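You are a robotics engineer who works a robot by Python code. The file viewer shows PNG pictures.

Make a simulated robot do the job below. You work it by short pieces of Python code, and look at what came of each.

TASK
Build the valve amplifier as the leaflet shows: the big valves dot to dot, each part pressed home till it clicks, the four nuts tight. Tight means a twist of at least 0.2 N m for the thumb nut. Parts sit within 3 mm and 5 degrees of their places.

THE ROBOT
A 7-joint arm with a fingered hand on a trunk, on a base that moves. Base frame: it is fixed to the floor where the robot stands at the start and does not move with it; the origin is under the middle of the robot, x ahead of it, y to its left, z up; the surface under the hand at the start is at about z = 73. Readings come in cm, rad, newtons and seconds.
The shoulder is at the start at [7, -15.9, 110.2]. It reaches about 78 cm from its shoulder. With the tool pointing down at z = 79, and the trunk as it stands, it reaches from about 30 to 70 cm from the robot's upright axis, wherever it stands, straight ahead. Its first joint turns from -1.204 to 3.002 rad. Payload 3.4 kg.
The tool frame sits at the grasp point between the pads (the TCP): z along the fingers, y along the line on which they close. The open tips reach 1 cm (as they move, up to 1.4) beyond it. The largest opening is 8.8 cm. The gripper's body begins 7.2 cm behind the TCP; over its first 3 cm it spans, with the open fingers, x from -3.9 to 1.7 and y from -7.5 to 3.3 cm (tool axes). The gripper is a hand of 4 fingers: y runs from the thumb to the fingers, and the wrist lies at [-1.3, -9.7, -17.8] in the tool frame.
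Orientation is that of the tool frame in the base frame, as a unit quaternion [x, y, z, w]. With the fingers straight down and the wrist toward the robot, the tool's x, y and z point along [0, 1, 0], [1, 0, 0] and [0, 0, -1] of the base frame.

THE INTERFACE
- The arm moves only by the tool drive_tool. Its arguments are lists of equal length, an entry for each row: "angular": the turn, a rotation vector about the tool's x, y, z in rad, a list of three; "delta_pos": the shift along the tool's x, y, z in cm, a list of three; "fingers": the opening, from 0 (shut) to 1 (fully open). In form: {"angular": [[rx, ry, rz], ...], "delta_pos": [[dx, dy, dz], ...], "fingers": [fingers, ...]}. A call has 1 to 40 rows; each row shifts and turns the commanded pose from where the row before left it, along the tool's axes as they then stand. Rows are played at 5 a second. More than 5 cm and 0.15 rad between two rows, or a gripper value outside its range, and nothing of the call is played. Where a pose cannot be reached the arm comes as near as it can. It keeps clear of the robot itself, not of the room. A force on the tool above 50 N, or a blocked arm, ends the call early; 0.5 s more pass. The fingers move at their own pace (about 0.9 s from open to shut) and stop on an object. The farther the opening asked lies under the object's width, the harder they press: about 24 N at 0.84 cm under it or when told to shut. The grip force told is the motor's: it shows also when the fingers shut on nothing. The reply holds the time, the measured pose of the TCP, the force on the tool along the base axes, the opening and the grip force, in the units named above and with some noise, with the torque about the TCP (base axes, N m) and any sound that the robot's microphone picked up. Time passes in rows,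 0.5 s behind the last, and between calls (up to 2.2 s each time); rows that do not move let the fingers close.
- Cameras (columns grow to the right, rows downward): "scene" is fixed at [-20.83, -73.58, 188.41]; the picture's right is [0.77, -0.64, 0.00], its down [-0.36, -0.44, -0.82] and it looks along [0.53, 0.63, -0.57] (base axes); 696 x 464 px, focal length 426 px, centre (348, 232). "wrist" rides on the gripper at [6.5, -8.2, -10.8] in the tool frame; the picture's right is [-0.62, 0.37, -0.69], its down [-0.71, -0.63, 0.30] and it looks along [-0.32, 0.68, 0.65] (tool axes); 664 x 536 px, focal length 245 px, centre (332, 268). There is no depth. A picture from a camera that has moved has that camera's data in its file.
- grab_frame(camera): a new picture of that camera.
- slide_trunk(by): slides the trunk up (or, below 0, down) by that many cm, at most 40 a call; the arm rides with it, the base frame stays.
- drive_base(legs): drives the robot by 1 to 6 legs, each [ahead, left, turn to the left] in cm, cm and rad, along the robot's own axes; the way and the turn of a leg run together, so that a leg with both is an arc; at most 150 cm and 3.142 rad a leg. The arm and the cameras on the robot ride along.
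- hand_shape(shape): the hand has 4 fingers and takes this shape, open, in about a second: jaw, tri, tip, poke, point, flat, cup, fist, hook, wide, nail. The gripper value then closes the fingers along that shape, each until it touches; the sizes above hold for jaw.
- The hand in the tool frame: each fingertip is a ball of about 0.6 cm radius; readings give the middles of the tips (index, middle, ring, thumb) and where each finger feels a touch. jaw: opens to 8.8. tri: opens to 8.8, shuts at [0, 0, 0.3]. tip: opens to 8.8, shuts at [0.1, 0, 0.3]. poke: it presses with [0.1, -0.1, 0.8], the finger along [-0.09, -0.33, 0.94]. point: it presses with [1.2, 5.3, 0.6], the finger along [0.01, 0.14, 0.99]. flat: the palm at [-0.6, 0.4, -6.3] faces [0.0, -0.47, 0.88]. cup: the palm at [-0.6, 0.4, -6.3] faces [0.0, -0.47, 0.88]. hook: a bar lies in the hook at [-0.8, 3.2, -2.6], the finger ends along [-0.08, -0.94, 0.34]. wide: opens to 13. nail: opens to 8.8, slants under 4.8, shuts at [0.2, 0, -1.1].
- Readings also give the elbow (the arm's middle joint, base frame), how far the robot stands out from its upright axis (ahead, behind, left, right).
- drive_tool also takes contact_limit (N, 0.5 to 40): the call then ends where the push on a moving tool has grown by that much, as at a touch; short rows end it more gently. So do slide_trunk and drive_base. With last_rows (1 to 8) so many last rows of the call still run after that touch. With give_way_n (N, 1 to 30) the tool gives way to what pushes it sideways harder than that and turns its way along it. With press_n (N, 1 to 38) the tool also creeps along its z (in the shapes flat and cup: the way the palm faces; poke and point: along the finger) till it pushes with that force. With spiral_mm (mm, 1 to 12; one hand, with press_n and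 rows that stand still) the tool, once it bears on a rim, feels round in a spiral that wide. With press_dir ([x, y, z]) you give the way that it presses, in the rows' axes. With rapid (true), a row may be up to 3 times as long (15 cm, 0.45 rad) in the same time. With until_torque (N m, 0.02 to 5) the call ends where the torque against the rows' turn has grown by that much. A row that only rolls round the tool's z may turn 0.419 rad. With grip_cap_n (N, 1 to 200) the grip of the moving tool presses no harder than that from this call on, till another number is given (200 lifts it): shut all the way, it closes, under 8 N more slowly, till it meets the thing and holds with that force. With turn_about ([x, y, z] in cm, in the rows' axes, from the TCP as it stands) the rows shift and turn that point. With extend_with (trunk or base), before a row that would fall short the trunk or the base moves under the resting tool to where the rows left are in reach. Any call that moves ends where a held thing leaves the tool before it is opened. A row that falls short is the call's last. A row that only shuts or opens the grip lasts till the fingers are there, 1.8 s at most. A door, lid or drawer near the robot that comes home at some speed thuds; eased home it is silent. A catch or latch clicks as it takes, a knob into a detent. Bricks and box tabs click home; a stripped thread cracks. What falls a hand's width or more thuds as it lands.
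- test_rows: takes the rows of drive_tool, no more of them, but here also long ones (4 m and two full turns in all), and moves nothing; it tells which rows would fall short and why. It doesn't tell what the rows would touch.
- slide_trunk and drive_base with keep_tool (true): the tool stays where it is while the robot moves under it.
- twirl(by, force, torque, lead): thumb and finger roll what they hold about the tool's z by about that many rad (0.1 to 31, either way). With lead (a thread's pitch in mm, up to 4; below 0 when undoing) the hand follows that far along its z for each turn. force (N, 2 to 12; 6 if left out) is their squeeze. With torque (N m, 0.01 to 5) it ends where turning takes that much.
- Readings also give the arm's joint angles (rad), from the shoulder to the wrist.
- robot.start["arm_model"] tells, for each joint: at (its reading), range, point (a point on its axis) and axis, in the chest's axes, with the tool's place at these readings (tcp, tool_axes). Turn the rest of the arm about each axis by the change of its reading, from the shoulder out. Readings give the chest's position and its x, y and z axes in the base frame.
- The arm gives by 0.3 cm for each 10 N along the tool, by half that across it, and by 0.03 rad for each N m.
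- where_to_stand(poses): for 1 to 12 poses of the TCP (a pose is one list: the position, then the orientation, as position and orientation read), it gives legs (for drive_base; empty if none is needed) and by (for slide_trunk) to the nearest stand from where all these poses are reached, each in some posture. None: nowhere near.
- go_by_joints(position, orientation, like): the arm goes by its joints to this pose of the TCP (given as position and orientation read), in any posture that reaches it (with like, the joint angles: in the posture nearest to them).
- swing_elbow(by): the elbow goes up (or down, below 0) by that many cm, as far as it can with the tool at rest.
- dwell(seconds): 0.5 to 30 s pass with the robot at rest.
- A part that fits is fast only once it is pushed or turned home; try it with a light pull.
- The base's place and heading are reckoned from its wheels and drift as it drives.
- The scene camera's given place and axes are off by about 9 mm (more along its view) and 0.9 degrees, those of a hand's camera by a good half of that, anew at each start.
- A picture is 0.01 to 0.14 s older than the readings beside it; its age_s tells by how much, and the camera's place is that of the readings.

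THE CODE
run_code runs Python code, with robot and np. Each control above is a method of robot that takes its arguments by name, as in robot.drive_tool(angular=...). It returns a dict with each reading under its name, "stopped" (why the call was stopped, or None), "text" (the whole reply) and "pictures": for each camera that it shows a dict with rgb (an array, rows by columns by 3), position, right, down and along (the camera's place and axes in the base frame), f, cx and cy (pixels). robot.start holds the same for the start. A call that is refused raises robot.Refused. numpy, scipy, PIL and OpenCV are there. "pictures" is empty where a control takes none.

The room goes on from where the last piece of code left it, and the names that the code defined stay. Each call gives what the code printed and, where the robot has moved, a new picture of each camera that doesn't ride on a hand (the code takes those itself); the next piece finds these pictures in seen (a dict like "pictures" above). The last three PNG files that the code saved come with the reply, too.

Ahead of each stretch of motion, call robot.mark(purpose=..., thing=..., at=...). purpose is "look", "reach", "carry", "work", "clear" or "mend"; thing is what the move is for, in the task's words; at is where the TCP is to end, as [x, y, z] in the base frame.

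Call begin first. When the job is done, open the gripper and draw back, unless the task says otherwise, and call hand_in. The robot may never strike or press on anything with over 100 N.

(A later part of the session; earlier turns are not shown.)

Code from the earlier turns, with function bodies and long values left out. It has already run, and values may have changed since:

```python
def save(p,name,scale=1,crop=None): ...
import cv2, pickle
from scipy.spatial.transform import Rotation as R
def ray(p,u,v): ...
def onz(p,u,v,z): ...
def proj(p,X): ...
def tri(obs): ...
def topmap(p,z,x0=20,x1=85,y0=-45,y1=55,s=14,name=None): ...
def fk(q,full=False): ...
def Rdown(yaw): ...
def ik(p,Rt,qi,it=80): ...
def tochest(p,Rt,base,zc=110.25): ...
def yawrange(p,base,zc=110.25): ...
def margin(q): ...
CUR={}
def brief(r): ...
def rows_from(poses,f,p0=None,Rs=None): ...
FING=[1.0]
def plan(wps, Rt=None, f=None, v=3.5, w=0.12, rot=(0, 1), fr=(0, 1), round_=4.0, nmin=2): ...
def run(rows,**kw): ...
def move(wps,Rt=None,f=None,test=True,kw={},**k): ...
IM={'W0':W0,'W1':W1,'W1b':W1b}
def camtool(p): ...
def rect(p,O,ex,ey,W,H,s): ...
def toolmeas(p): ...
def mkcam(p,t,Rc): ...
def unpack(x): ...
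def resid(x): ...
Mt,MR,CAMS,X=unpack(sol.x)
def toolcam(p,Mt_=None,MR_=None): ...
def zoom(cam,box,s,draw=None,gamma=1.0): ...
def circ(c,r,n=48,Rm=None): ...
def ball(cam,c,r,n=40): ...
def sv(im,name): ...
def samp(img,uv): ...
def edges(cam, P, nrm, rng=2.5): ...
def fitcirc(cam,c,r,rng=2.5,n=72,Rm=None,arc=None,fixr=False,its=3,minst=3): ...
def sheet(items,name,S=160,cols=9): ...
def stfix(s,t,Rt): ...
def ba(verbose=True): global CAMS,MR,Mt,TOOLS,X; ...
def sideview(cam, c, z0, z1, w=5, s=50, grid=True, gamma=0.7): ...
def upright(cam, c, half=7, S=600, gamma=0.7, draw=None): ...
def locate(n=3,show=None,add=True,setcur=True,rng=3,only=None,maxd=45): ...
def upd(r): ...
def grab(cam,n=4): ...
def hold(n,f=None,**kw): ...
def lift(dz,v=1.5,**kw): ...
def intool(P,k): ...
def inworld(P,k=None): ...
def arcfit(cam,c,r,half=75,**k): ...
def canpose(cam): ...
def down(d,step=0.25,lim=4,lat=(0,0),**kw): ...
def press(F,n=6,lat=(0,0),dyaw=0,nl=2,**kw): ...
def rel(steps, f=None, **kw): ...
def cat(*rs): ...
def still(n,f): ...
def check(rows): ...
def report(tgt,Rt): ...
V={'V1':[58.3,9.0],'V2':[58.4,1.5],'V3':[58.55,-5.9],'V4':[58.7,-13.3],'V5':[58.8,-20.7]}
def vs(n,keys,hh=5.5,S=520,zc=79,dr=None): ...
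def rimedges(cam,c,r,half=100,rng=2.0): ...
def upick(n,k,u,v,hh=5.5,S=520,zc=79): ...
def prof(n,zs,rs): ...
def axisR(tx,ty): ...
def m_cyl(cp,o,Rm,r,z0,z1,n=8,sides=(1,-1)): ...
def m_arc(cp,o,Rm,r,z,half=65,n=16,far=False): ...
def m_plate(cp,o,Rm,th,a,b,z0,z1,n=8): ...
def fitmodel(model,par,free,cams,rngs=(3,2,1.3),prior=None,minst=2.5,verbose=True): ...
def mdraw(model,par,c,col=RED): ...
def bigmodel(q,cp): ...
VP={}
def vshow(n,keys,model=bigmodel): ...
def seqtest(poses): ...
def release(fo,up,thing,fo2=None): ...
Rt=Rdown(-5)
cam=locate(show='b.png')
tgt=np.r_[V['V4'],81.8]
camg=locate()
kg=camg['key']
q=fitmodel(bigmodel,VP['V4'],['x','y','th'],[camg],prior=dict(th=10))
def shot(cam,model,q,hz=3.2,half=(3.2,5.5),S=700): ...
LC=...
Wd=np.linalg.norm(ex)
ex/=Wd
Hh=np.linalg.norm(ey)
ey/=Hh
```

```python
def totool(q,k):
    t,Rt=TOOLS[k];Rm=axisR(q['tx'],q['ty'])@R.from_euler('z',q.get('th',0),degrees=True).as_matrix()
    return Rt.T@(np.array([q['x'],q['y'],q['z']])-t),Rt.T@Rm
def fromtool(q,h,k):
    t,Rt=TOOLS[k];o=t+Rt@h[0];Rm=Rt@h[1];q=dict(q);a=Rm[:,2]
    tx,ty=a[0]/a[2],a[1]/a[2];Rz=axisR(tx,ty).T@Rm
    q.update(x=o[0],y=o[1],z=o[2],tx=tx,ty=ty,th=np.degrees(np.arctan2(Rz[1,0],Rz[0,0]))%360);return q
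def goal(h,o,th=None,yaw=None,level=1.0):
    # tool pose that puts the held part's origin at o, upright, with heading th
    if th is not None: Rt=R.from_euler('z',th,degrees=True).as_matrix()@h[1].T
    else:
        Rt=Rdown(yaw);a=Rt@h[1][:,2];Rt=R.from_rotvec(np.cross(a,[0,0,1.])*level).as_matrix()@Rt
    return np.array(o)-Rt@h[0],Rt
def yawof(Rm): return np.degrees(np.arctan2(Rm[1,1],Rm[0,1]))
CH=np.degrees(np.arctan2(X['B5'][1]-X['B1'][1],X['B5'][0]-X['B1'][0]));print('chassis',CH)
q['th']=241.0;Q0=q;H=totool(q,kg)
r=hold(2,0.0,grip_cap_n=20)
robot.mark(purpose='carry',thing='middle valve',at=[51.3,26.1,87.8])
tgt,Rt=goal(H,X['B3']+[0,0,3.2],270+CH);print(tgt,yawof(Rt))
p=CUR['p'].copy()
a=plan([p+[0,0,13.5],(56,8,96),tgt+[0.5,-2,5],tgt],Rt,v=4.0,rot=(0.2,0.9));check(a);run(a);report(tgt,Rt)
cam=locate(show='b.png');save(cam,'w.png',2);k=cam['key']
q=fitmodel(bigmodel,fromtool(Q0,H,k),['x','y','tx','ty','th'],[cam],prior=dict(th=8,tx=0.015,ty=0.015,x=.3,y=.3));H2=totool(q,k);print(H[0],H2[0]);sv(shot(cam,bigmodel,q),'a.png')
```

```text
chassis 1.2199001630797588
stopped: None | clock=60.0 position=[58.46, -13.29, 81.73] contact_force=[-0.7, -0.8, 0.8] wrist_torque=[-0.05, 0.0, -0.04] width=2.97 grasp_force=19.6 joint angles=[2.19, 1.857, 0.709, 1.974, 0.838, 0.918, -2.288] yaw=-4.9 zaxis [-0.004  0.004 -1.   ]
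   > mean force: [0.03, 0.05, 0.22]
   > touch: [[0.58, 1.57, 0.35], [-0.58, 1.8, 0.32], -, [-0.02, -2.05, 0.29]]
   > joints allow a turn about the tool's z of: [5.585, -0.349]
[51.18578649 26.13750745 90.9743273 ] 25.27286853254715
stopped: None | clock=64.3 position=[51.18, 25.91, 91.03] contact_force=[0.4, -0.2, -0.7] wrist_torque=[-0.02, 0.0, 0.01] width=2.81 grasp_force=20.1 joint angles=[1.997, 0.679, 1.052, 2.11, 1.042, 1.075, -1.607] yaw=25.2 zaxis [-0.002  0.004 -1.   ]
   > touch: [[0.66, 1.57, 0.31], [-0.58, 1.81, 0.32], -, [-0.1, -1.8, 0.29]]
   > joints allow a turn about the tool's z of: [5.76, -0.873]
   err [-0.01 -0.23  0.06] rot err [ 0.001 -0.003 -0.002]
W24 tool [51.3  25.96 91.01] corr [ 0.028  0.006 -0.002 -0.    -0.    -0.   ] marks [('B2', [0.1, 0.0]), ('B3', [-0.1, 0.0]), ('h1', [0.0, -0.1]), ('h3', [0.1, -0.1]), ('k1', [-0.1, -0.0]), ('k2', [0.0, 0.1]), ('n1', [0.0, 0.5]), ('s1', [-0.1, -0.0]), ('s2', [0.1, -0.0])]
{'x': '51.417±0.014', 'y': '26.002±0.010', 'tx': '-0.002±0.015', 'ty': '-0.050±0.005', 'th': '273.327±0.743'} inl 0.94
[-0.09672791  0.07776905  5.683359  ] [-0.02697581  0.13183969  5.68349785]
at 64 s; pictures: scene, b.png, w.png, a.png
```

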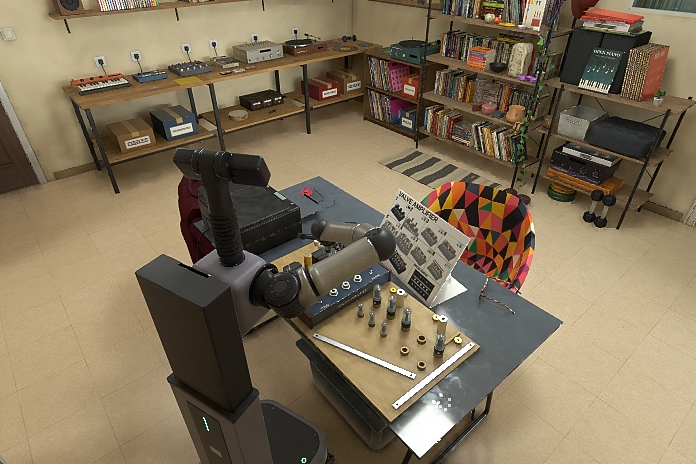

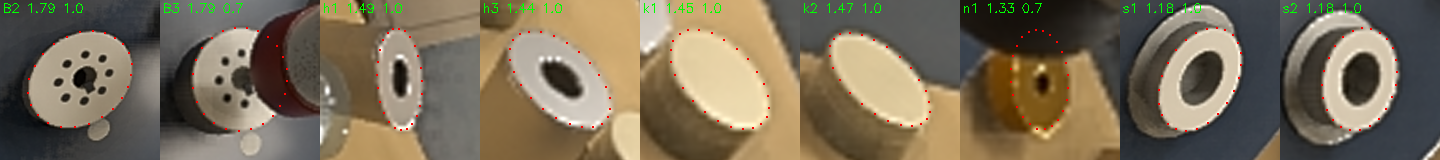

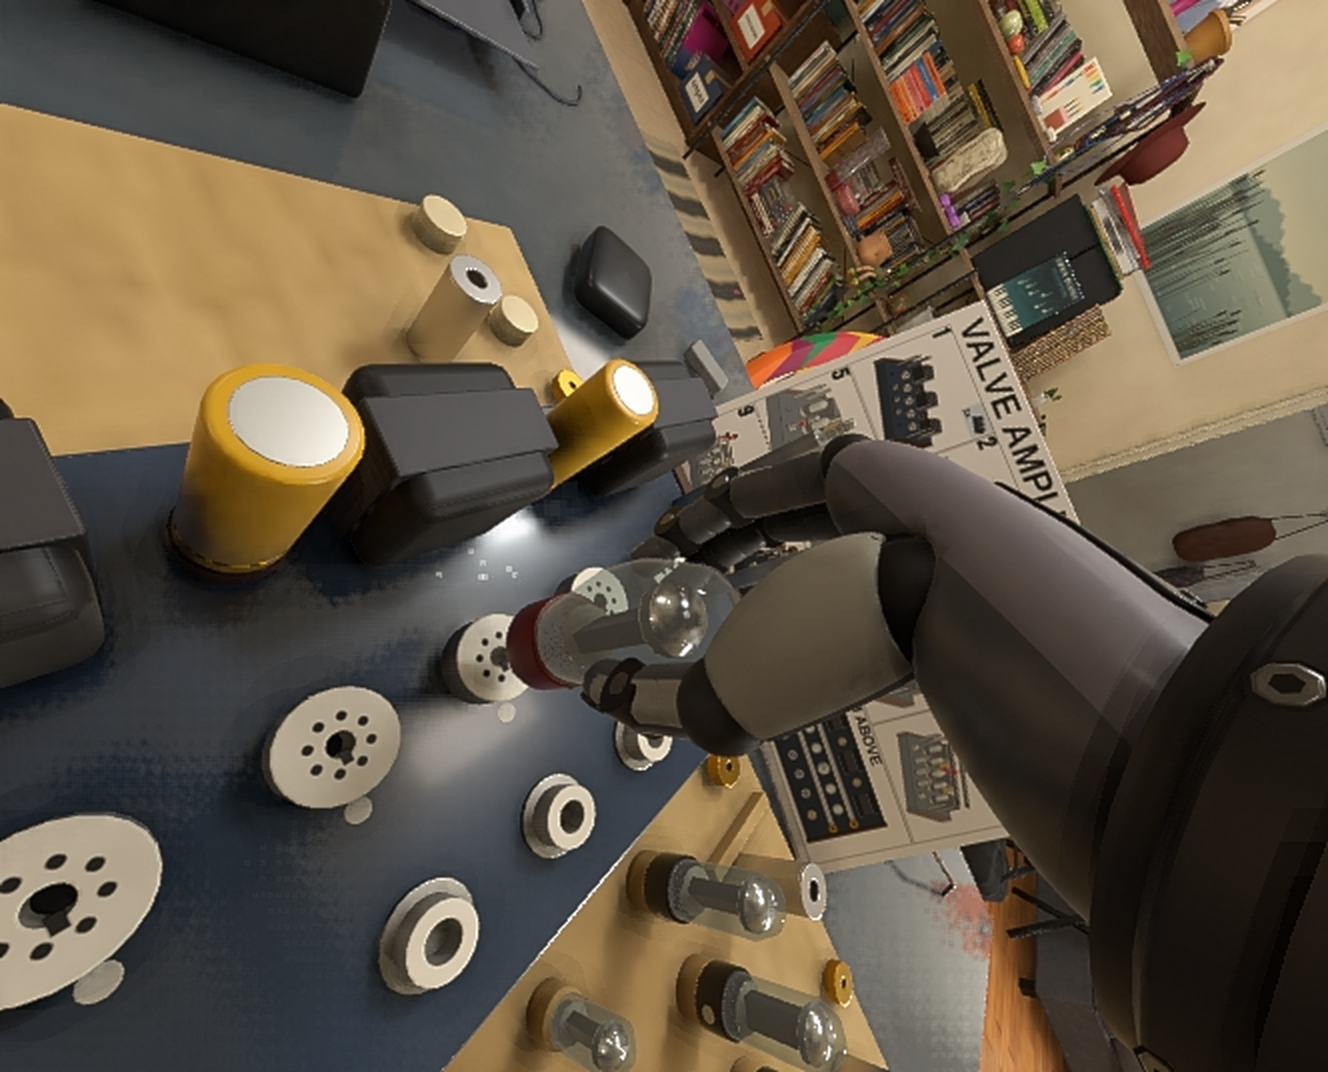

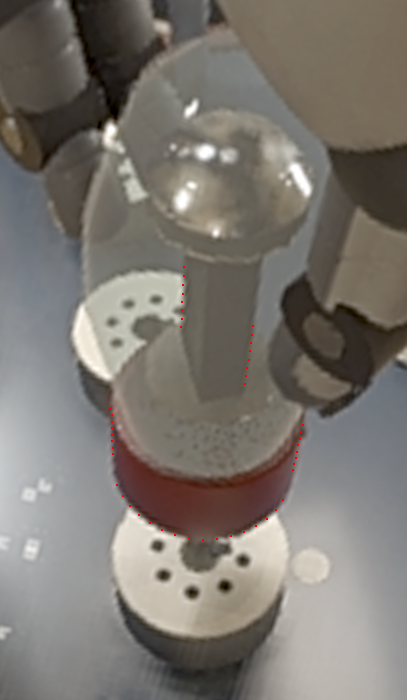

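```python
def micamodel(q,cp):
    o=np.array([q['x'],q['y'],q['z']]);Rm=axisR(q['tx'],q['ty'])
    return m_arc(cp,o,Rm,q['rm'],q['zm'],half=88,n=22)
def bigmodel2(q,cp): return bigmodel(q,cp)+micamodel(q,cp)
for n in VP: VP[n].update(rm=1.02 if n=='V4' else 1.2,zm=6.3)
ks=['W10','W17','W18','W22','W23']
VP['V4']=fitmodel(micamodel,VP['V4'],['rm','zm'],[CAMS[k] for k in ks],rngs=(3,2,1.3))
VP['V3']=fitmodel(micamodel,VP['V3'],['rm','zm'],[CAMS[k] for k in ['W4','W10','W12','W17','W22']],rngs=(3,2,1.3))
Q0.update(rm=VP['V4']['rm'],zm=VP['V4']['zm']);k=cam['key']
q.update(rm=Q0['rm'],zm=Q0['zm'])
q=fitmodel(bigmodel2,q,['x','y','tx','ty','th'],[cam],prior=dict(th=8,tx=0.03,ty=0.03,x=.3,y=.3));H2=totool(q,k);print(H2[0],H2[1][:,2], 'axis at grip',H2[0]+H2[1][:,2]*5.4)
q0_=fitmodel(bigmodel2,Q0,['x','y','tx','ty','th'],[camg],prior=dict(th=8,tx=0.03,ty=0.03,x=.3,y=.3))
sv(np.hstack([shot(camg,bigmodel2,q0_),shot(cam,bigmodel2,q),shot(CAMS['W17'],bigmodel2,VP['V3'])]),'a.png')
topmap(cam,X['B2'][2],x0=36,x1=48.5,y0=22,y1=30,s=80,name='b.png');
```

```text
{'rm': '1.073±0.005', 'zm': '6.544±0.010'} inl 0.85
{'rm': '1.162±0.006', 'zm': '6.517±0.016'} inl 0.65
{'x': '51.397±0.010', 'y': '26.009±0.008', 'tx': '0.025±0.002', 'ty': '-0.057±0.003', 'th': '274.180±0.696'} inl 0.93
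[-0.01262208  0.11735552  5.68356068] [-0.05970864 -0.00277635 -0.99821199] axis at grip [-0.33504872  0.10236321  0.29321595]
{'x': '58.526±0.013', 'y': '-13.443±0.009', 'tx': '0.000±0.002', 'ty': '-0.001±0.002', 'th': '241.827±0.711'} inl 0.83
at 64 s; pictures: a.png, b.png
```

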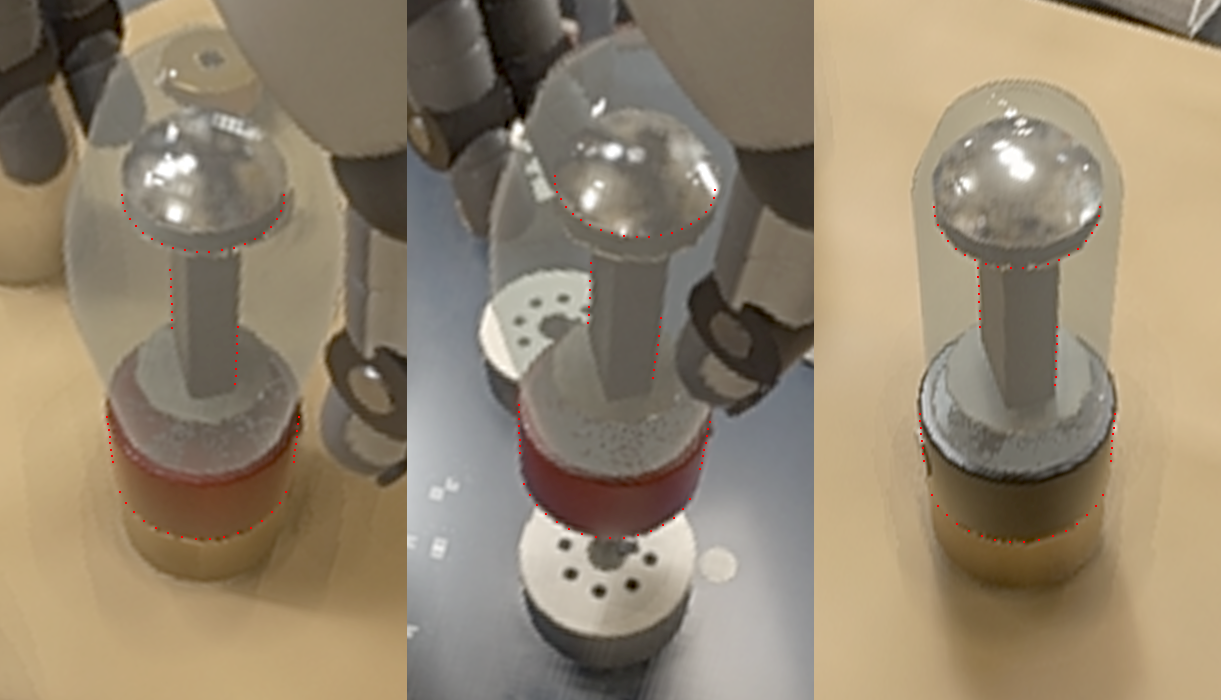

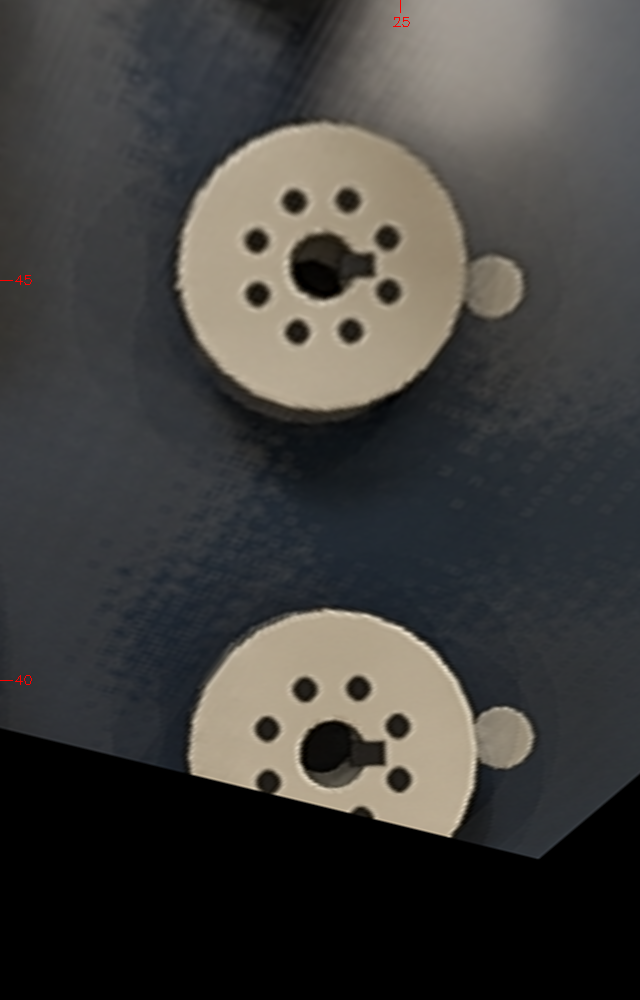

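```python
q.update(tx=-0.008,ty=-0.05,x=51.42)
q=fitmodel(bigmodel2,q,['x','y','tx','ty','th'],[cam],rngs=(1.3,1.2),prior=dict(th=8,tx=0.03,ty=0.03,x=.3,y=.3))
im1=shot(cam,bigmodel2,q)
q['th']-=0.8;H=totool(q,k);print(H[0],'axis at grip',H[0]+H[1][:,2]*5.4)
tgt,Rt=goal(H,X['B3']+[0,0,1.75],270+CH);print(tgt,yawof(Rt))
move([tgt],Rt,v=1.0,nmin=4)
cam=locate();k=cam['key']
q=fitmodel(bigmodel2,fromtool(Q0,H,k),['x','y','tx','ty','th'],[cam],rngs=(1.6,1.2),prior=dict(th=8,tx=0.02,ty=0.02,x=.3,y=.3));print(X['B3'],q['z'])
sv(np.hstack([im1,shot(cam,bigmodel2,q)]),'a.png')
```

```text
{'x': '51.431±0.010', 'y': '26.002±0.008', 'tx': '-0.024±0.002', 'ty': '-0.045±0.002', 'th': '273.074±0.669'} inl 0.91
[-0.03265981  0.14560355  5.68346224] axis at grip [-0.17958315 -0.08061137  0.29020345]
[51.27290407 26.30722453 89.52188014] 24.139709392188834
stopped: None | clock=66.1 position=[51.42, 26.33, 89.53] contact_force=[0.4, -0.4, -0.6] wrist_torque=[0.0, 0.01, 0.0] width=2.82 grasp_force=19.7 joint angles=[1.972, 0.621, 1.042, 2.061, 1.073, 1.096, -1.6] yaw=23.8 zaxis [-0.027 -0.042 -0.999]
   > touch: [[0.71, 1.63, 0.28], [-0.5, 1.72, 0.28], -, [0.01, -1.87, 0.3]]
   > joints allow a turn about the tool's z of: [5.76, -0.873]
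   rows 4 err [0.15 0.02 0.01] rot err [-0.    -0.    -0.006]
W25 tool [51.31 26.3  89.57] corr [-0.028 -0.03  -0.004 -0.     0.     0.   ] marks [('B1', [0.0, 0.0]), ('B2', [0.1, 0.1]), ('h1', [-0.0, -0.0]), ('h3', [0.0, -0.1]), ('k1', [-0.1, -0.0]), ('k2', [-0.1, 0.0]), ('n4', [0.1, 0.2]), ('s1', [-0.2, 0.0]), ('s2', [0.0, -0.0])]
{'x': '51.292±0.010', 'y': '26.116±0.008', 'tx': '-0.007±0.003', 'ty': '0.000±0.002', 'th': '271.070±0.653'} inl 0.91
[51.26515134 26.09837052 82.09030202] 83.88853735538375
at 66 s; pictures: scene, a.png
```

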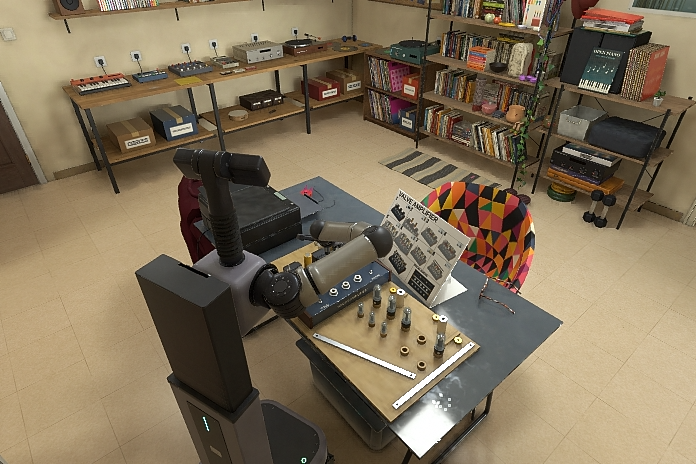

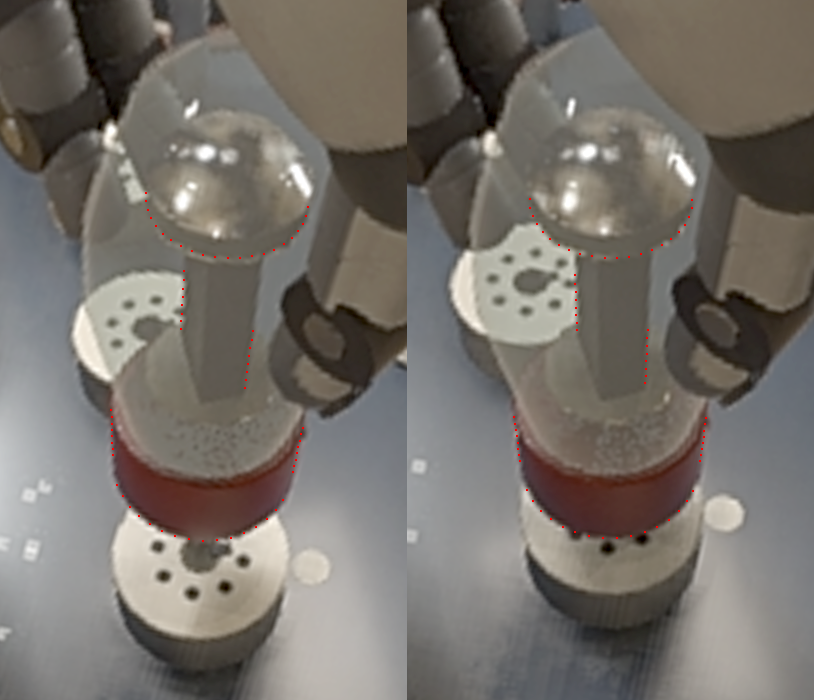

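```python
H=totool(q,k)
robot.mark(purpose='work',thing='middle valve',at=[51.3,26.3,87.7])
r=down(2.2,lim=4)
cam=locate(add=False);k=cam['key']
q=fitmodel(bigmodel2,fromtool(Q0,H,k),['x','y','tx','ty','th'],[cam],rngs=(1.6,1.2),prior=dict(th=8,tx=0.02,ty=0.02,x=.3,y=.3));print('gap',q['z']-X['B3'][2])
sv(shot(cam,bigmodel2,q),'a.png')
```

```text
stopped: stopped in row 9: the force on the tool changed by as much as was asked; the commanded pose now lies on the row's line, as far along as the tool got | clock=68.5 position=[51.4, 26.47, 87.91] contact_force=[0.4, -2.3, -0.9] wrist_torque=[0.0, 0.01, -0.01] width=2.82 grasp_force=20.1 joint angles=[1.943, 0.606, 1.019, 2.053, 1.028, 1.079, -1.569] yaw=23.6 zaxis [-0.027 -0.042 -0.999]
   > touch: [[0.7, 1.61, 0.28], [-0.55, 1.76, 0.47], -, [0.1, -2.02, 0.33]]
   > joints allow a turn about the tool's z of: [5.236, -0.873]
   > heard: snap
   > stopped in row 9: the force on the tool changed by as much as was asked; the commanded pose now lies on the row's line, as far along as the tool got
W26 tool [51.32 26.28 87.95] corr [-0.016 -0.066  0.057 -0.001  0.     0.001] marks [('B2', [0.1, 0.1]), ('h1', [0.1, -0.0]), ('h3', [0.1, -0.2]), ('k1', [-0.1, 0.1]), ('k2', [-0.1, 0.0]), ('n1', [-0.2, 0.0]), ('n4', [-0.3, 0.0]), ('s1', [-0.0, 0.0]), ('s2', [0.1, -0.0])]
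{'x': '51.269±0.009', 'y': '26.098±0.008', 'tx': '-0.006±0.002', 'ty': '0.004±0.002', 'th': '269.743±0.635'} inl 0.91
gap 0.17825320337082928
at 68 s; pictures: scene, a.png
```

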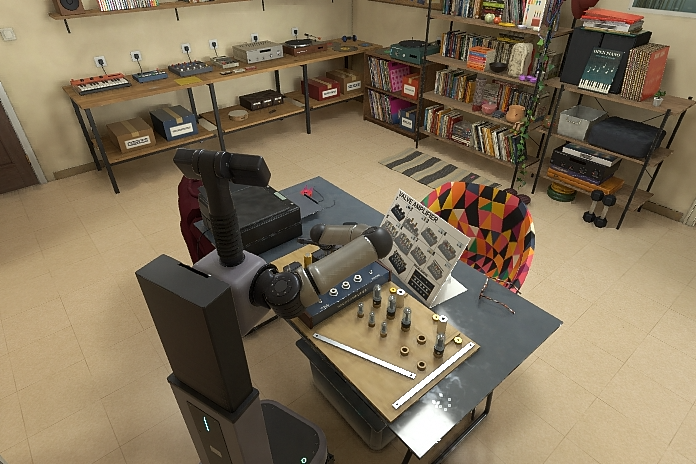

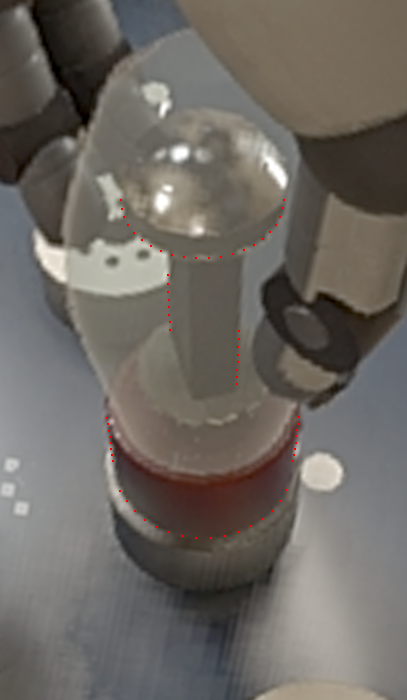

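```python
r=press(10,5)
cam=locate(add=False);k=cam['key']
qq=fromtool(Q0,H,k);qq.update(x=X['B3'][0],y=X['B3'][1],tx=0,ty=0)
q=fitmodel(bigmodel2,qq,['z','tx','ty','th'],[cam],rngs=(2,1.2),prior=dict(th=8,tx=0.02,ty=0.02,x=.3,y=.3));print('gap',q['z']-X['B3'][2])
qq=fromtool(Q0,H,'W26');qq.update(x=X['B3'][0],y=X['B3'][1],tx=0,ty=0)
q_=fitmodel(bigmodel2,qq,['z','tx','ty','th'],[CAMS['W26']],rngs=(2,1.2),prior=dict(th=8,tx=0.02,ty=0.02,x=.3,y=.3));print('gap before',q_['z']-X['B3'][2])
sv(shot(cam,bigmodel2,q),'a.png')
```

```text
stopped: None | clock=69.7 position=[51.26, 26.29, 87.79] contact_force=[0.5, -2.5, 10.2] wrist_torque=[-0.02, 0.02, -0.02] width=2.83 grasp_force=20.1 joint angles=[1.939, 0.604, 1.016, 2.051, 1.019, 1.073, -1.562] yaw=23.6 zaxis [-0.024 -0.037 -0.999]
   > mean force: [0.74, -2.71, 8.14]
   > touch: [[0.67, 1.59, 0.3], [-0.56, 1.7, 0.37], -, [-0.04, -1.98, 0.3]]
   > joints allow a turn about the tool's z of: [5.236, -0.698]
W27 tool [51.31 26.29 87.85] corr [ 0.027 -0.015  0.014 -0.001  0.     0.001] marks [('B2', [0.1, 0.0]), ('h1', [0.1, -0.1]), ('h3', [0.0, -0.1]), ('k1', [-0.0, 0.1]), ('k2', [-0.2, 0.1]), ('n1', [-0.0, 0.3]), ('n4', [-0.3, 0.1]), ('s1', [-0.1, 0.0]), ('s2', [0.1, -0.1])]
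{'z': '82.284±0.019', 'tx': '-0.009±0.003', 'ty': '0.002±0.001', 'th': '269.702±0.568'} inl 0.93
gap 0.1933310860231785
{'z': '82.276±0.021', 'tx': '-0.007±0.003', 'ty': '0.004±0.001', 'th': '269.712±0.638'} inl 0.90
gap before 0.1858320558812494
at 70 s; pictures: scene, a.png
```

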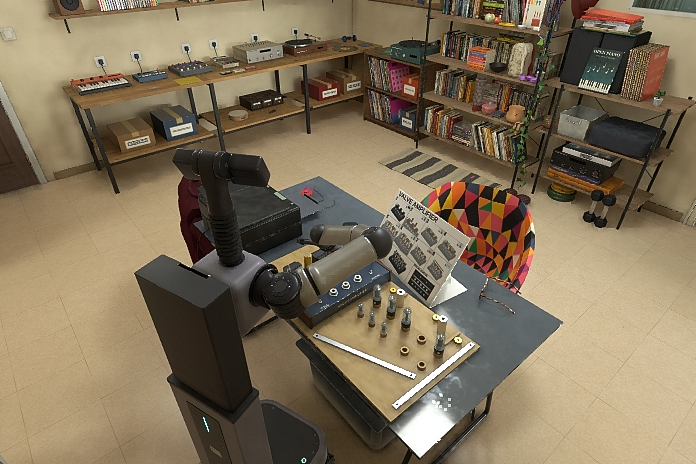

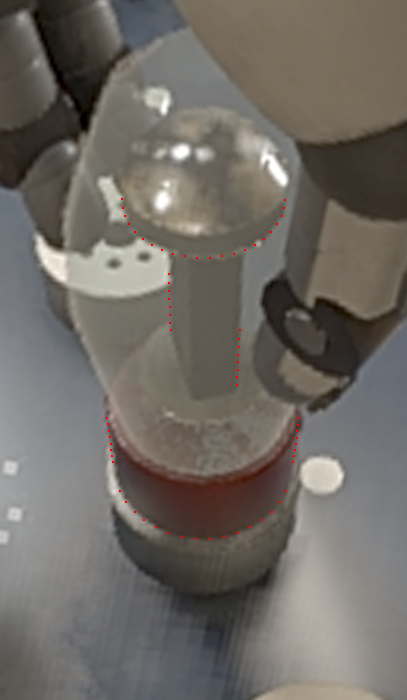

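```python
tc=toolcam(IM['W24'])
def onx(u,v,x):
    o,d=ray(tc,u/2,v/2);return np.round(o+d*(x-o[0])/d[0],1)
print('closed 4cm: DIP',onx(668,525,1.4),'PIP',onx(718,490,1.5),'PIP outer',onx(716,472,0.9),'MCP',onx(835,455,1.5),'thumb IP',onx(615,680,0.8),'thumb MCP',onx(700,710,1.0))
print('open 5.7: DIP',onx(685,503,1.4),'PIP',onx(735,470,1.5),'PIP outer',onx(738,452,0.9),'thumb IP',onx(600,718,0.8),'thumb MCP',onx(700,725,1.0))
VP['V4'].update(x=X['B3'][0],y=X['B3'][1],z=X['B3'][2]+0.19,th=270+CH)
release(0.58,5.5,'middle valve')
def graspat(c,z,yaw,off=(-0.22,0.0)):
    Rt=Rdown(yaw);return np.r_[c[0],c[1],z]-Rt@np.r_[off,0],Rt
tgt,Rt=graspat(V['V5'],82.2,-30)
robot.mark(purpose='reach',thing='big valve',at=tgt.tolist())
move([(53,20,95.5),(58,0,94),tgt+[0,1,9],tgt+[0,0,5]],Rt,0.55,v=4.4,rot=(0.05,0.9))
cam=locate();save(cam,'w.png',2)
```

```text
closed 4cm: DIP [ 1.4  2.3 -1. ] PIP [ 1.5  2.9 -2.8] PIP outer [ 0.9  6.  -1.1] MCP [ 1.5  1.8 -6.7] thumb IP [ 0.8 -3.1 -1.5] thumb MCP [ 1.  -4.3 -4.8]
open 5.7: DIP [ 1.4  3.4 -1.2] PIP [ 1.5  3.8 -3.2] PIP outer [ 0.9  6.9 -1.8] thumb IP [ 0.8 -4.1 -1.7] thumb MCP [ 1.  -4.6 -4.9]
stopped: None | clock=72.3 position=[51.35, 26.28, 93.53] contact_force=[-0.4, 0.0, -0.4] wrist_torque=[0.0, 0.01, 0.03] width=5.07 grasp_force=0.1 joint angles=[2.072, 0.63, 1.07, 2.066, 1.201, 1.117, -1.667] yaw=23.7 zaxis [-0.025 -0.039 -0.999]
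   > joints allow a turn about the tool's z of: [5.76, -0.873]
stopped: None | clock=76.7 position=[58.8, -20.51, 87.38] contact_force=[0.5, -0.5, 0.3] wrist_torque=[0.02, -0.02, 0.01] width=4.87 grasp_force=0.2 joint angles=[2.285, 1.922, 0.866, 1.936, 0.801, 1.272, -2.11] yaw=-29.7 zaxis [-0.001 -0.005 -1.   ]
   > joints allow a turn about the tool's z of: [5.411, -0.524]
   rows 15 err [0.05 0.13 0.18] rot err [-0.005  0.001  0.004]
W28 tool [ 58.86 -20.56  87.38] corr [-0.003  0.012  0.017  0.    -0.     0.   ] marks [('h2', [0.1, 0.3]), ('n2', [-0.2, -0.7]), ('n3', [0.2, -0.2])]
at 77 s; pictures: scene, w.png
```

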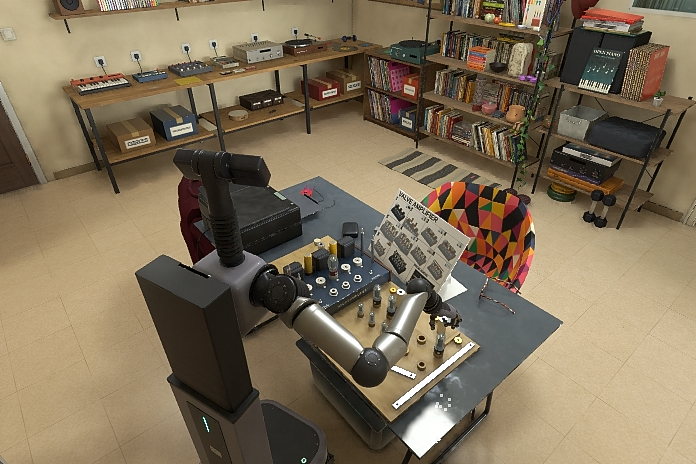

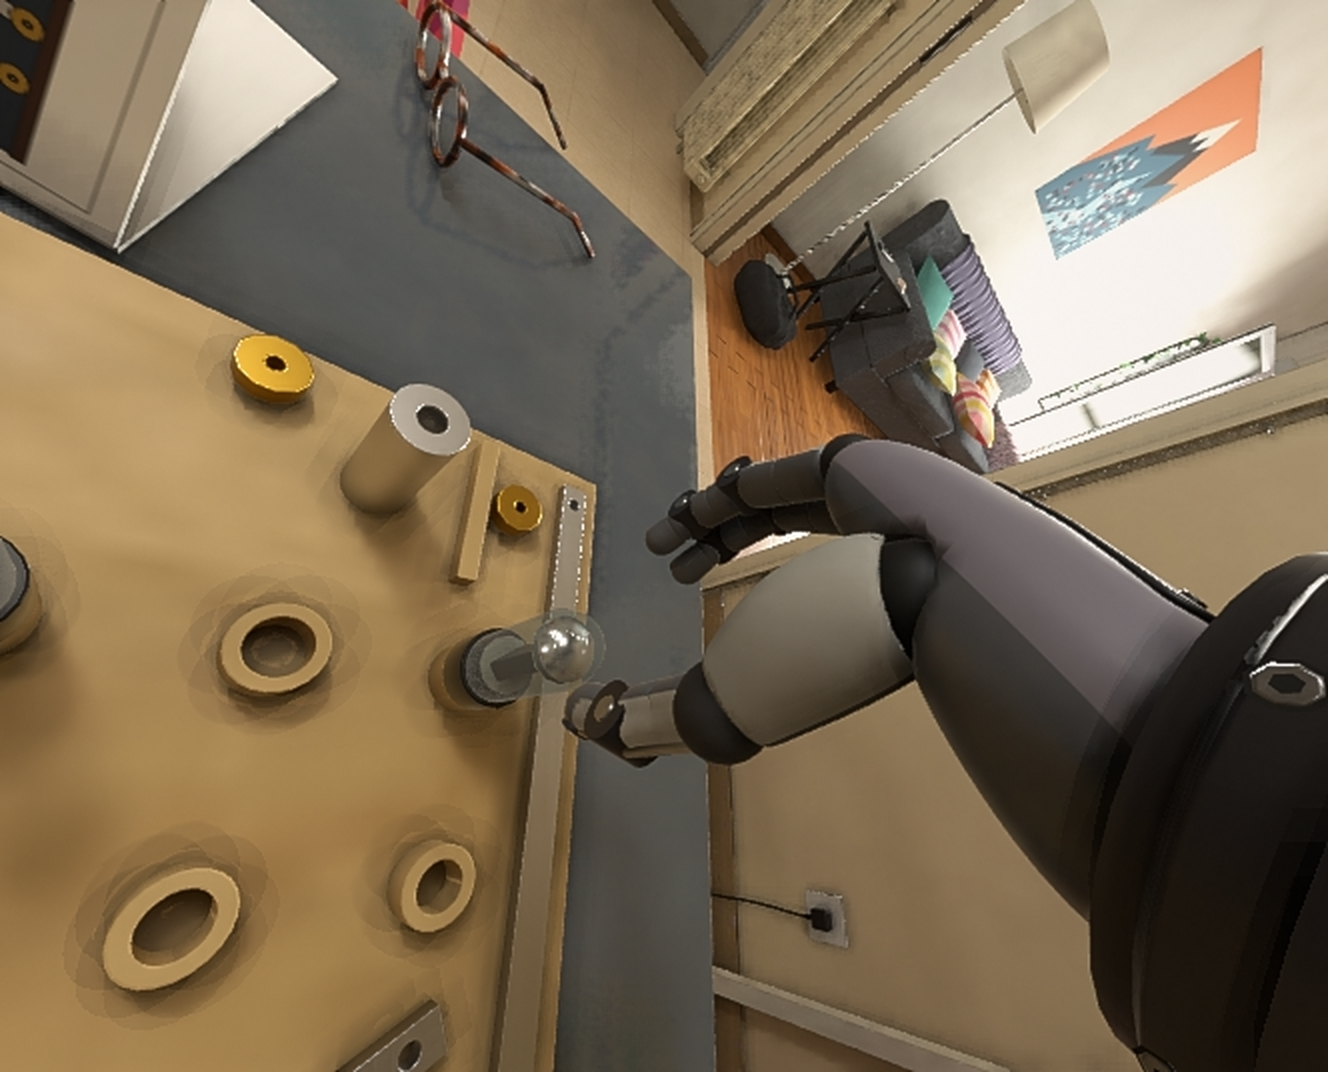

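```python
SH=dict(rb=1.605,a=0.735,b=0.375,rm=1.165,zm=6.5,z=76.0)
for n in ('V1','V2','V3','V5'): VP[n].update(SH)
def refine(n,keys): VP[n]=fitmodel(bigmodel,VP[n],['x','y','th'],[CAMS[k] for k in keys],rngs=(2,1.3),prior=dict(th=10));V[n]=[VP[n]['x'],VP[n]['y']]
refine('V5',['W4','W17','W18','W28'])
tgt,Rt=graspat(V['V5'],82.2,-30)
move([tgt],Rt,0.55,v=2.5)
camg=locate();kg=camg['key']
Q0=fitmodel(bigmodel2,VP['V5'],['x','y','th'],[camg],rngs=(2,1.3),prior=dict(th=10));print('offset',intool([Q0['x'],Q0['y'],81.9],kg));im0=shot(camg,bigmodel2,Q0)
def pick_big(n,sock,via,th_true):
    global H,cam,q,BIAS
    BIAS=Q0['th']-th_true;H=totool(dict(Q0,th=th_true),kg)
    r=hold(2,0.0,grip_cap_n=16)
    tgt,Rt=goal(H,X[sock]+[0,0,3.0],270+CH);print(tgt,yawof(Rt),'bias',BIAS)
    robot.mark(purpose='carry',thing='big valve',at=(tgt-[0,0,2.8]).tolist())
    p=CUR['p'].copy()
    a=plan([p+[0,0,12.5]]+via(tgt)+[tgt],Rt,v=4.0,w=0.13,rot=(0.12,0.85));check(a);run(a);report(tgt,Rt)
    cam=locate();save(cam,'w.png',2);k=cam['key']
    q=infit(cam);sv(np.hstack([im0,shot(cam,bigmodel2,q)]),'a.png')
def infit(cam,rngs=(2.5,1.6,1.2)):
    k=cam['key'];q=fromtool(Q0,H,k);q['th']+=BIAS
    q=fitmodel(bigmodel,q,['x','y','tx','ty','th'],[cam],rngs=rngs,prior=dict(th=8,tx=0.012,ty=0.012,x=.3,y=.3),verbose=False)
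    q=fitmodel(bigmodel2,q,['x','y','tx','ty','th'],[cam],rngs=(1.4,1.2),prior=dict(th=8,tx=0.02,ty=0.02,x=.3,y=.3))
    h=totool(q,k);print('base in tool',np.round(h[0],2),'was',np.round(H[0],2),'axis at grip',np.round(h[0]+h[1][:,2]*(h[0][2]-0.3),2),'gap z',q['z'])
    return q
sv(im0,'a.png')
```

```text
{'x': '58.655±0.006', 'y': '-20.838±0.005', 'th': '215.086±0.519'} inl 0.88
stopped: None | clock=78.0 position=[58.84, -20.67, 82.13] contact_force=[-0.7, 0.5, 0.1] wrist_torque=[0.01, -0.01, 0.01] width=4.87 grasp_force=0.1 joint angles=[2.25, 1.899, 0.721, 1.885, 0.726, 1.121, -2.007] yaw=-29.7 zaxis [ 0.    -0.004 -1.   ]
   > joints allow a turn about the tool's z of: [5.411, -0.524]
   rows 4 err [ 0.08 -0.02 -0.07] rot err [-0.004 -0.     0.004]
W29 tool [ 58.82 -20.67  82.22] corr [-0.049 -0.02  -0.035 -0.     0.     0.   ] marks [('h2', [-0.0, 0.3]), ('n2', [0.0, -0.4]), ('n3', [-0.0, -0.0])]
{'x': '58.653±0.006', 'y': '-20.849±0.008', 'th': '218.091±0.693'} inl 0.76
offset [-0.24229677 -0.0591057   0.31611251]
at 78 s; pictures: scene, a.png
```

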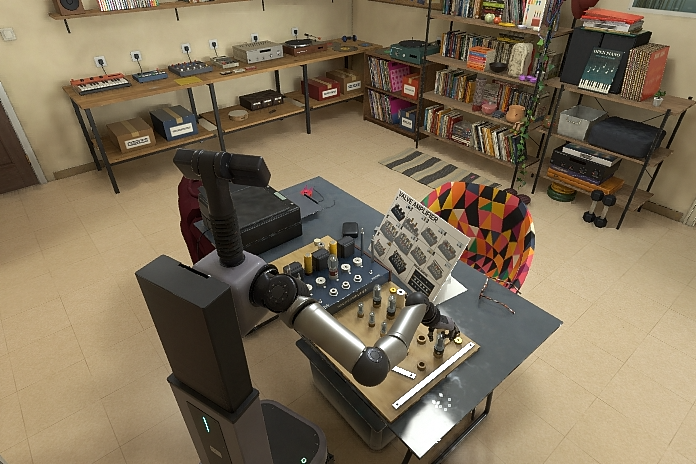

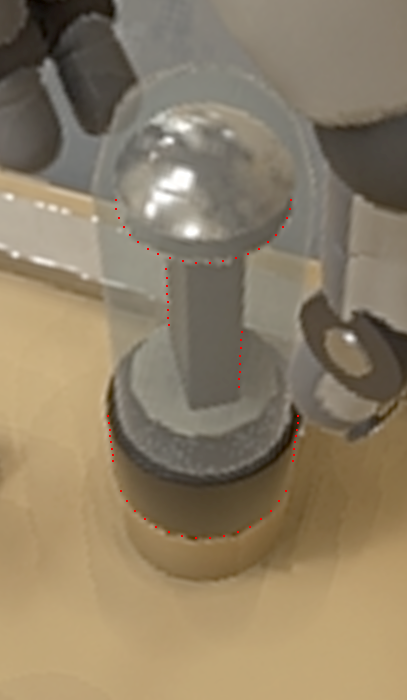

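```python
pick_big('V5','B5',lambda t:[(60,0,96),t+[-0.3,-1,5.5]],216.4)
```

```text
stopped: None | clock=80.1 position=[58.82, -20.66, 82.1] contact_force=[0.4, 0.0, -0.4] wrist_torque=[0.02, 0.0, 0.02] width=2.21 grasp_force=11.8 joint angles=[2.25, 1.899, 0.721, 1.885, 0.726, 1.121, -2.007] yaw=-29.7 zaxis [-0.001 -0.005 -1.   ]
   > mean force: [0.36, 0.13, 0.15]
   > touch: [[0.5, 1.15, 0.28], [-0.71, 1.32, 0.3], -, [-0.16, -1.44, 0.21]]
   > joints allow a turn about the tool's z of: [5.411, -0.524]
[63.40832306 26.60234679 91.30562325] 25.112542300389816 bias 1.69058071224012
stopped: None | clock=85.1 position=[63.59, 26.45, 91.54] contact_force=[-0.3, 0.0, -0.3] wrist_torque=[0.01, -0.01, 0.0] width=2.02 grasp_force=16.3 joint angles=[1.944, 0.588, 1.019, 1.621, 1.253, 0.855, -1.997] yaw=24.8 zaxis [ 0.008  0.005 -1.   ]
   > touch: [[0.61, 1.13, 0.2], [-0.56, 1.36, 0.32], -, [-0.02, -1.51, 0.18]]
   > joints allow a turn about the tool's z of: [1.92, -0.524]
   err [ 0.18 -0.15  0.23] rot err [ 0.007 -0.003 -0.005]
W30 tool [63.59 26.52 91.56] corr [ 0.022  0.06  -0.062  0.    -0.     0.   ] marks [('B4', [0.1, 0.1]), ('B5', [-0.1, -0.0]), ('h3', [0.0, 0.1]), ('k1', [-0.0, -0.0]), ('k2', [-0.0, -0.0]), ('n1', [-0.1, -0.2]), ('s3', [-0.1, -0.1])]
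{'x': '63.654±0.012', 'y': '26.451±0.009', 'tx': '-0.005±0.003', 'ty': '-0.041±0.002', 'th': '274.608±0.871'} inl 0.74
base in tool [-0.09 -0.01  6.22] was [-0.22 -0.08  6.22] axis at grip [-0.3 -0.1  0.3] gap z 85.34758077590672
at 85 s; pictures: scene, w.png, a.png
```

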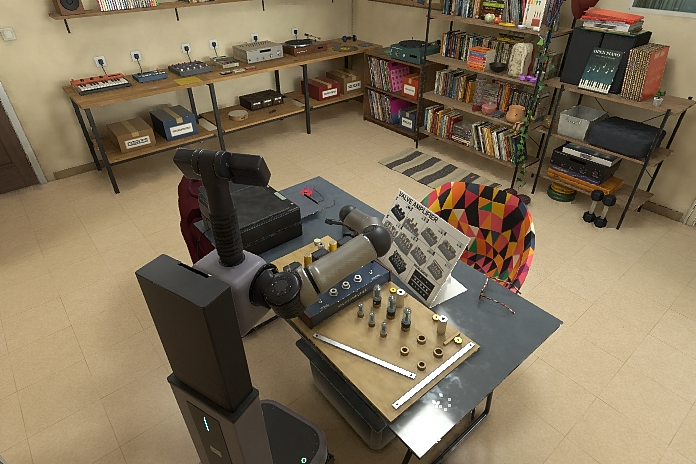

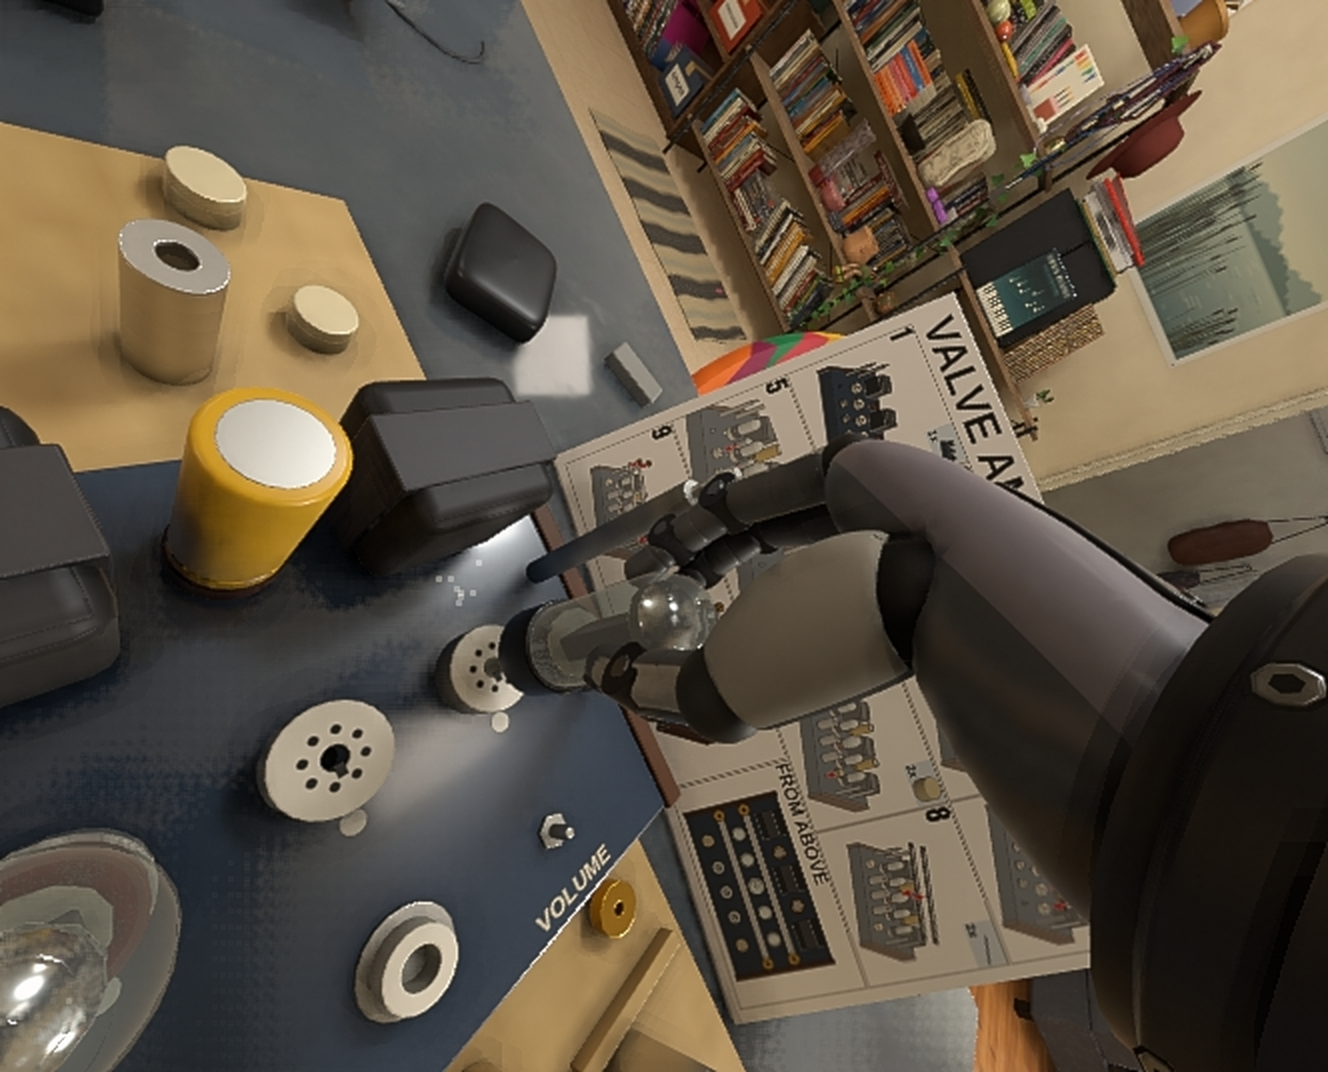

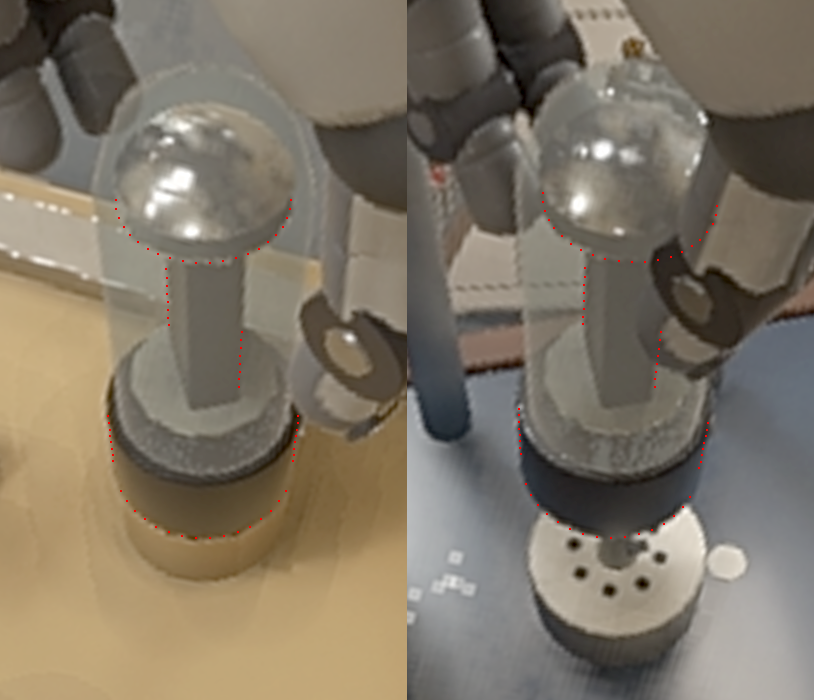

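```python
THUMB=np.array([(582,680),(586,652),(612,639),(642,644),(697,646),(716,608),(745,570),(1328,500),(1328,1072),(700,760),(630,720),(590,698)])/2
_edges=edges
MASK=[None]
def edges(cam,P,nrm,rng=2.5):
    off,st=_edges(cam,P,nrm,rng)
    if MASK[0] is not None:
        ins=np.array([cv2.pointPolygonTest(MASK[0].astype(np.float32),(float(a),float(b)),False)>=0 for a,b in P]);st=np.where(ins,0,st)
    return off,st
_infit=infit
def infit(cam,**k):
    MASK[0]=THUMB
    try: return _infit(cam,**k)
    finally: MASK[0]=None
q=infit(cam)
def align_big(sock,dth=None):
    global H,cam,q
    k=cam['key'];pred=fromtool(Q0,H,k)['th'];th=0.7*(q['th']-BIAS)+0.3*pred
    H=totool(dict(q,th=th),k)
    tgt,Rt=goal(H,X[sock]+[0,0,1.75],270+CH);print(tgt,yawof(Rt))
    move([tgt],Rt,v=1.0,nmin=4)
    cam=locate();q=infit(cam,rngs=(1.6,1.2));print('socket',X[sock],'th true',q['th']-BIAS)
    sv(shot(cam,bigmodel2,q),'a.png')
align_big('B5')
```

```text
{'x': '63.653±0.011', 'y': '26.447±0.009', 'tx': '0.001±0.003', 'ty': '-0.036±0.003', 'th': '273.205±0.699'} inl 0.63
base in tool [-0.1  -0.01  6.22] was [-0.22 -0.08  6.22] axis at grip [-0.29 -0.06  0.3 ] gap z 85.34758077590672
[63.38718409 26.65385764 90.0502392 ] 24.72872135212025
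stopped: None | clock=86.2 position=[63.53, 26.57, 90.29] contact_force=[-0.2, 0.6, -0.7] wrist_torque=[0.02, -0.01, 0.01] width=2.01 grasp_force=16.3 joint angles=[1.927, 0.557, 1.004, 1.607, 1.236, 0.866, -1.981] yaw=25.0 zaxis [ 0.007 -0.026 -1.   ]
   > touch: [[0.56, 1.18, 0.33], [-0.69, 1.26, 0.27], -, [-0.01, -1.55, 0.13]]
   > joints allow a turn about the tool's z of: [1.92, -0.524]
   rows 4 err [ 0.14 -0.08  0.24] rot err [ 0.007 -0.     0.005]
W31 tool [63.42 26.68 90.23] corr [-0.1    0.024 -0.059 -0.001 -0.    -0.002] marks [('B4', [-0.1, -0.1]), ('B5', [-0.2, -0.2]), ('h3', [-0.0, -0.1]), ('k1', [-0.0, 0.0]), ('k2', [0.1, 0.2]), ('n1', [0.3, -0.0]), ('s3', [-0.1, 0.2])]
{'x': '63.477±0.011', 'y': '26.371±0.010', 'tx': '0.007±0.003', 'ty': '-0.002±0.004', 'th': '274.427±0.833'} inl 0.71
base in tool [-0.13 -0.04  6.22] was [-0.1  -0.01  6.22] axis at grip [-0.32 -0.04  0.3 ] gap z 84.01404489777615
socket [63.45897972 26.35701925 82.09038265] th true 272.7365163476626
at 86 s; pictures: scene, a.png
```

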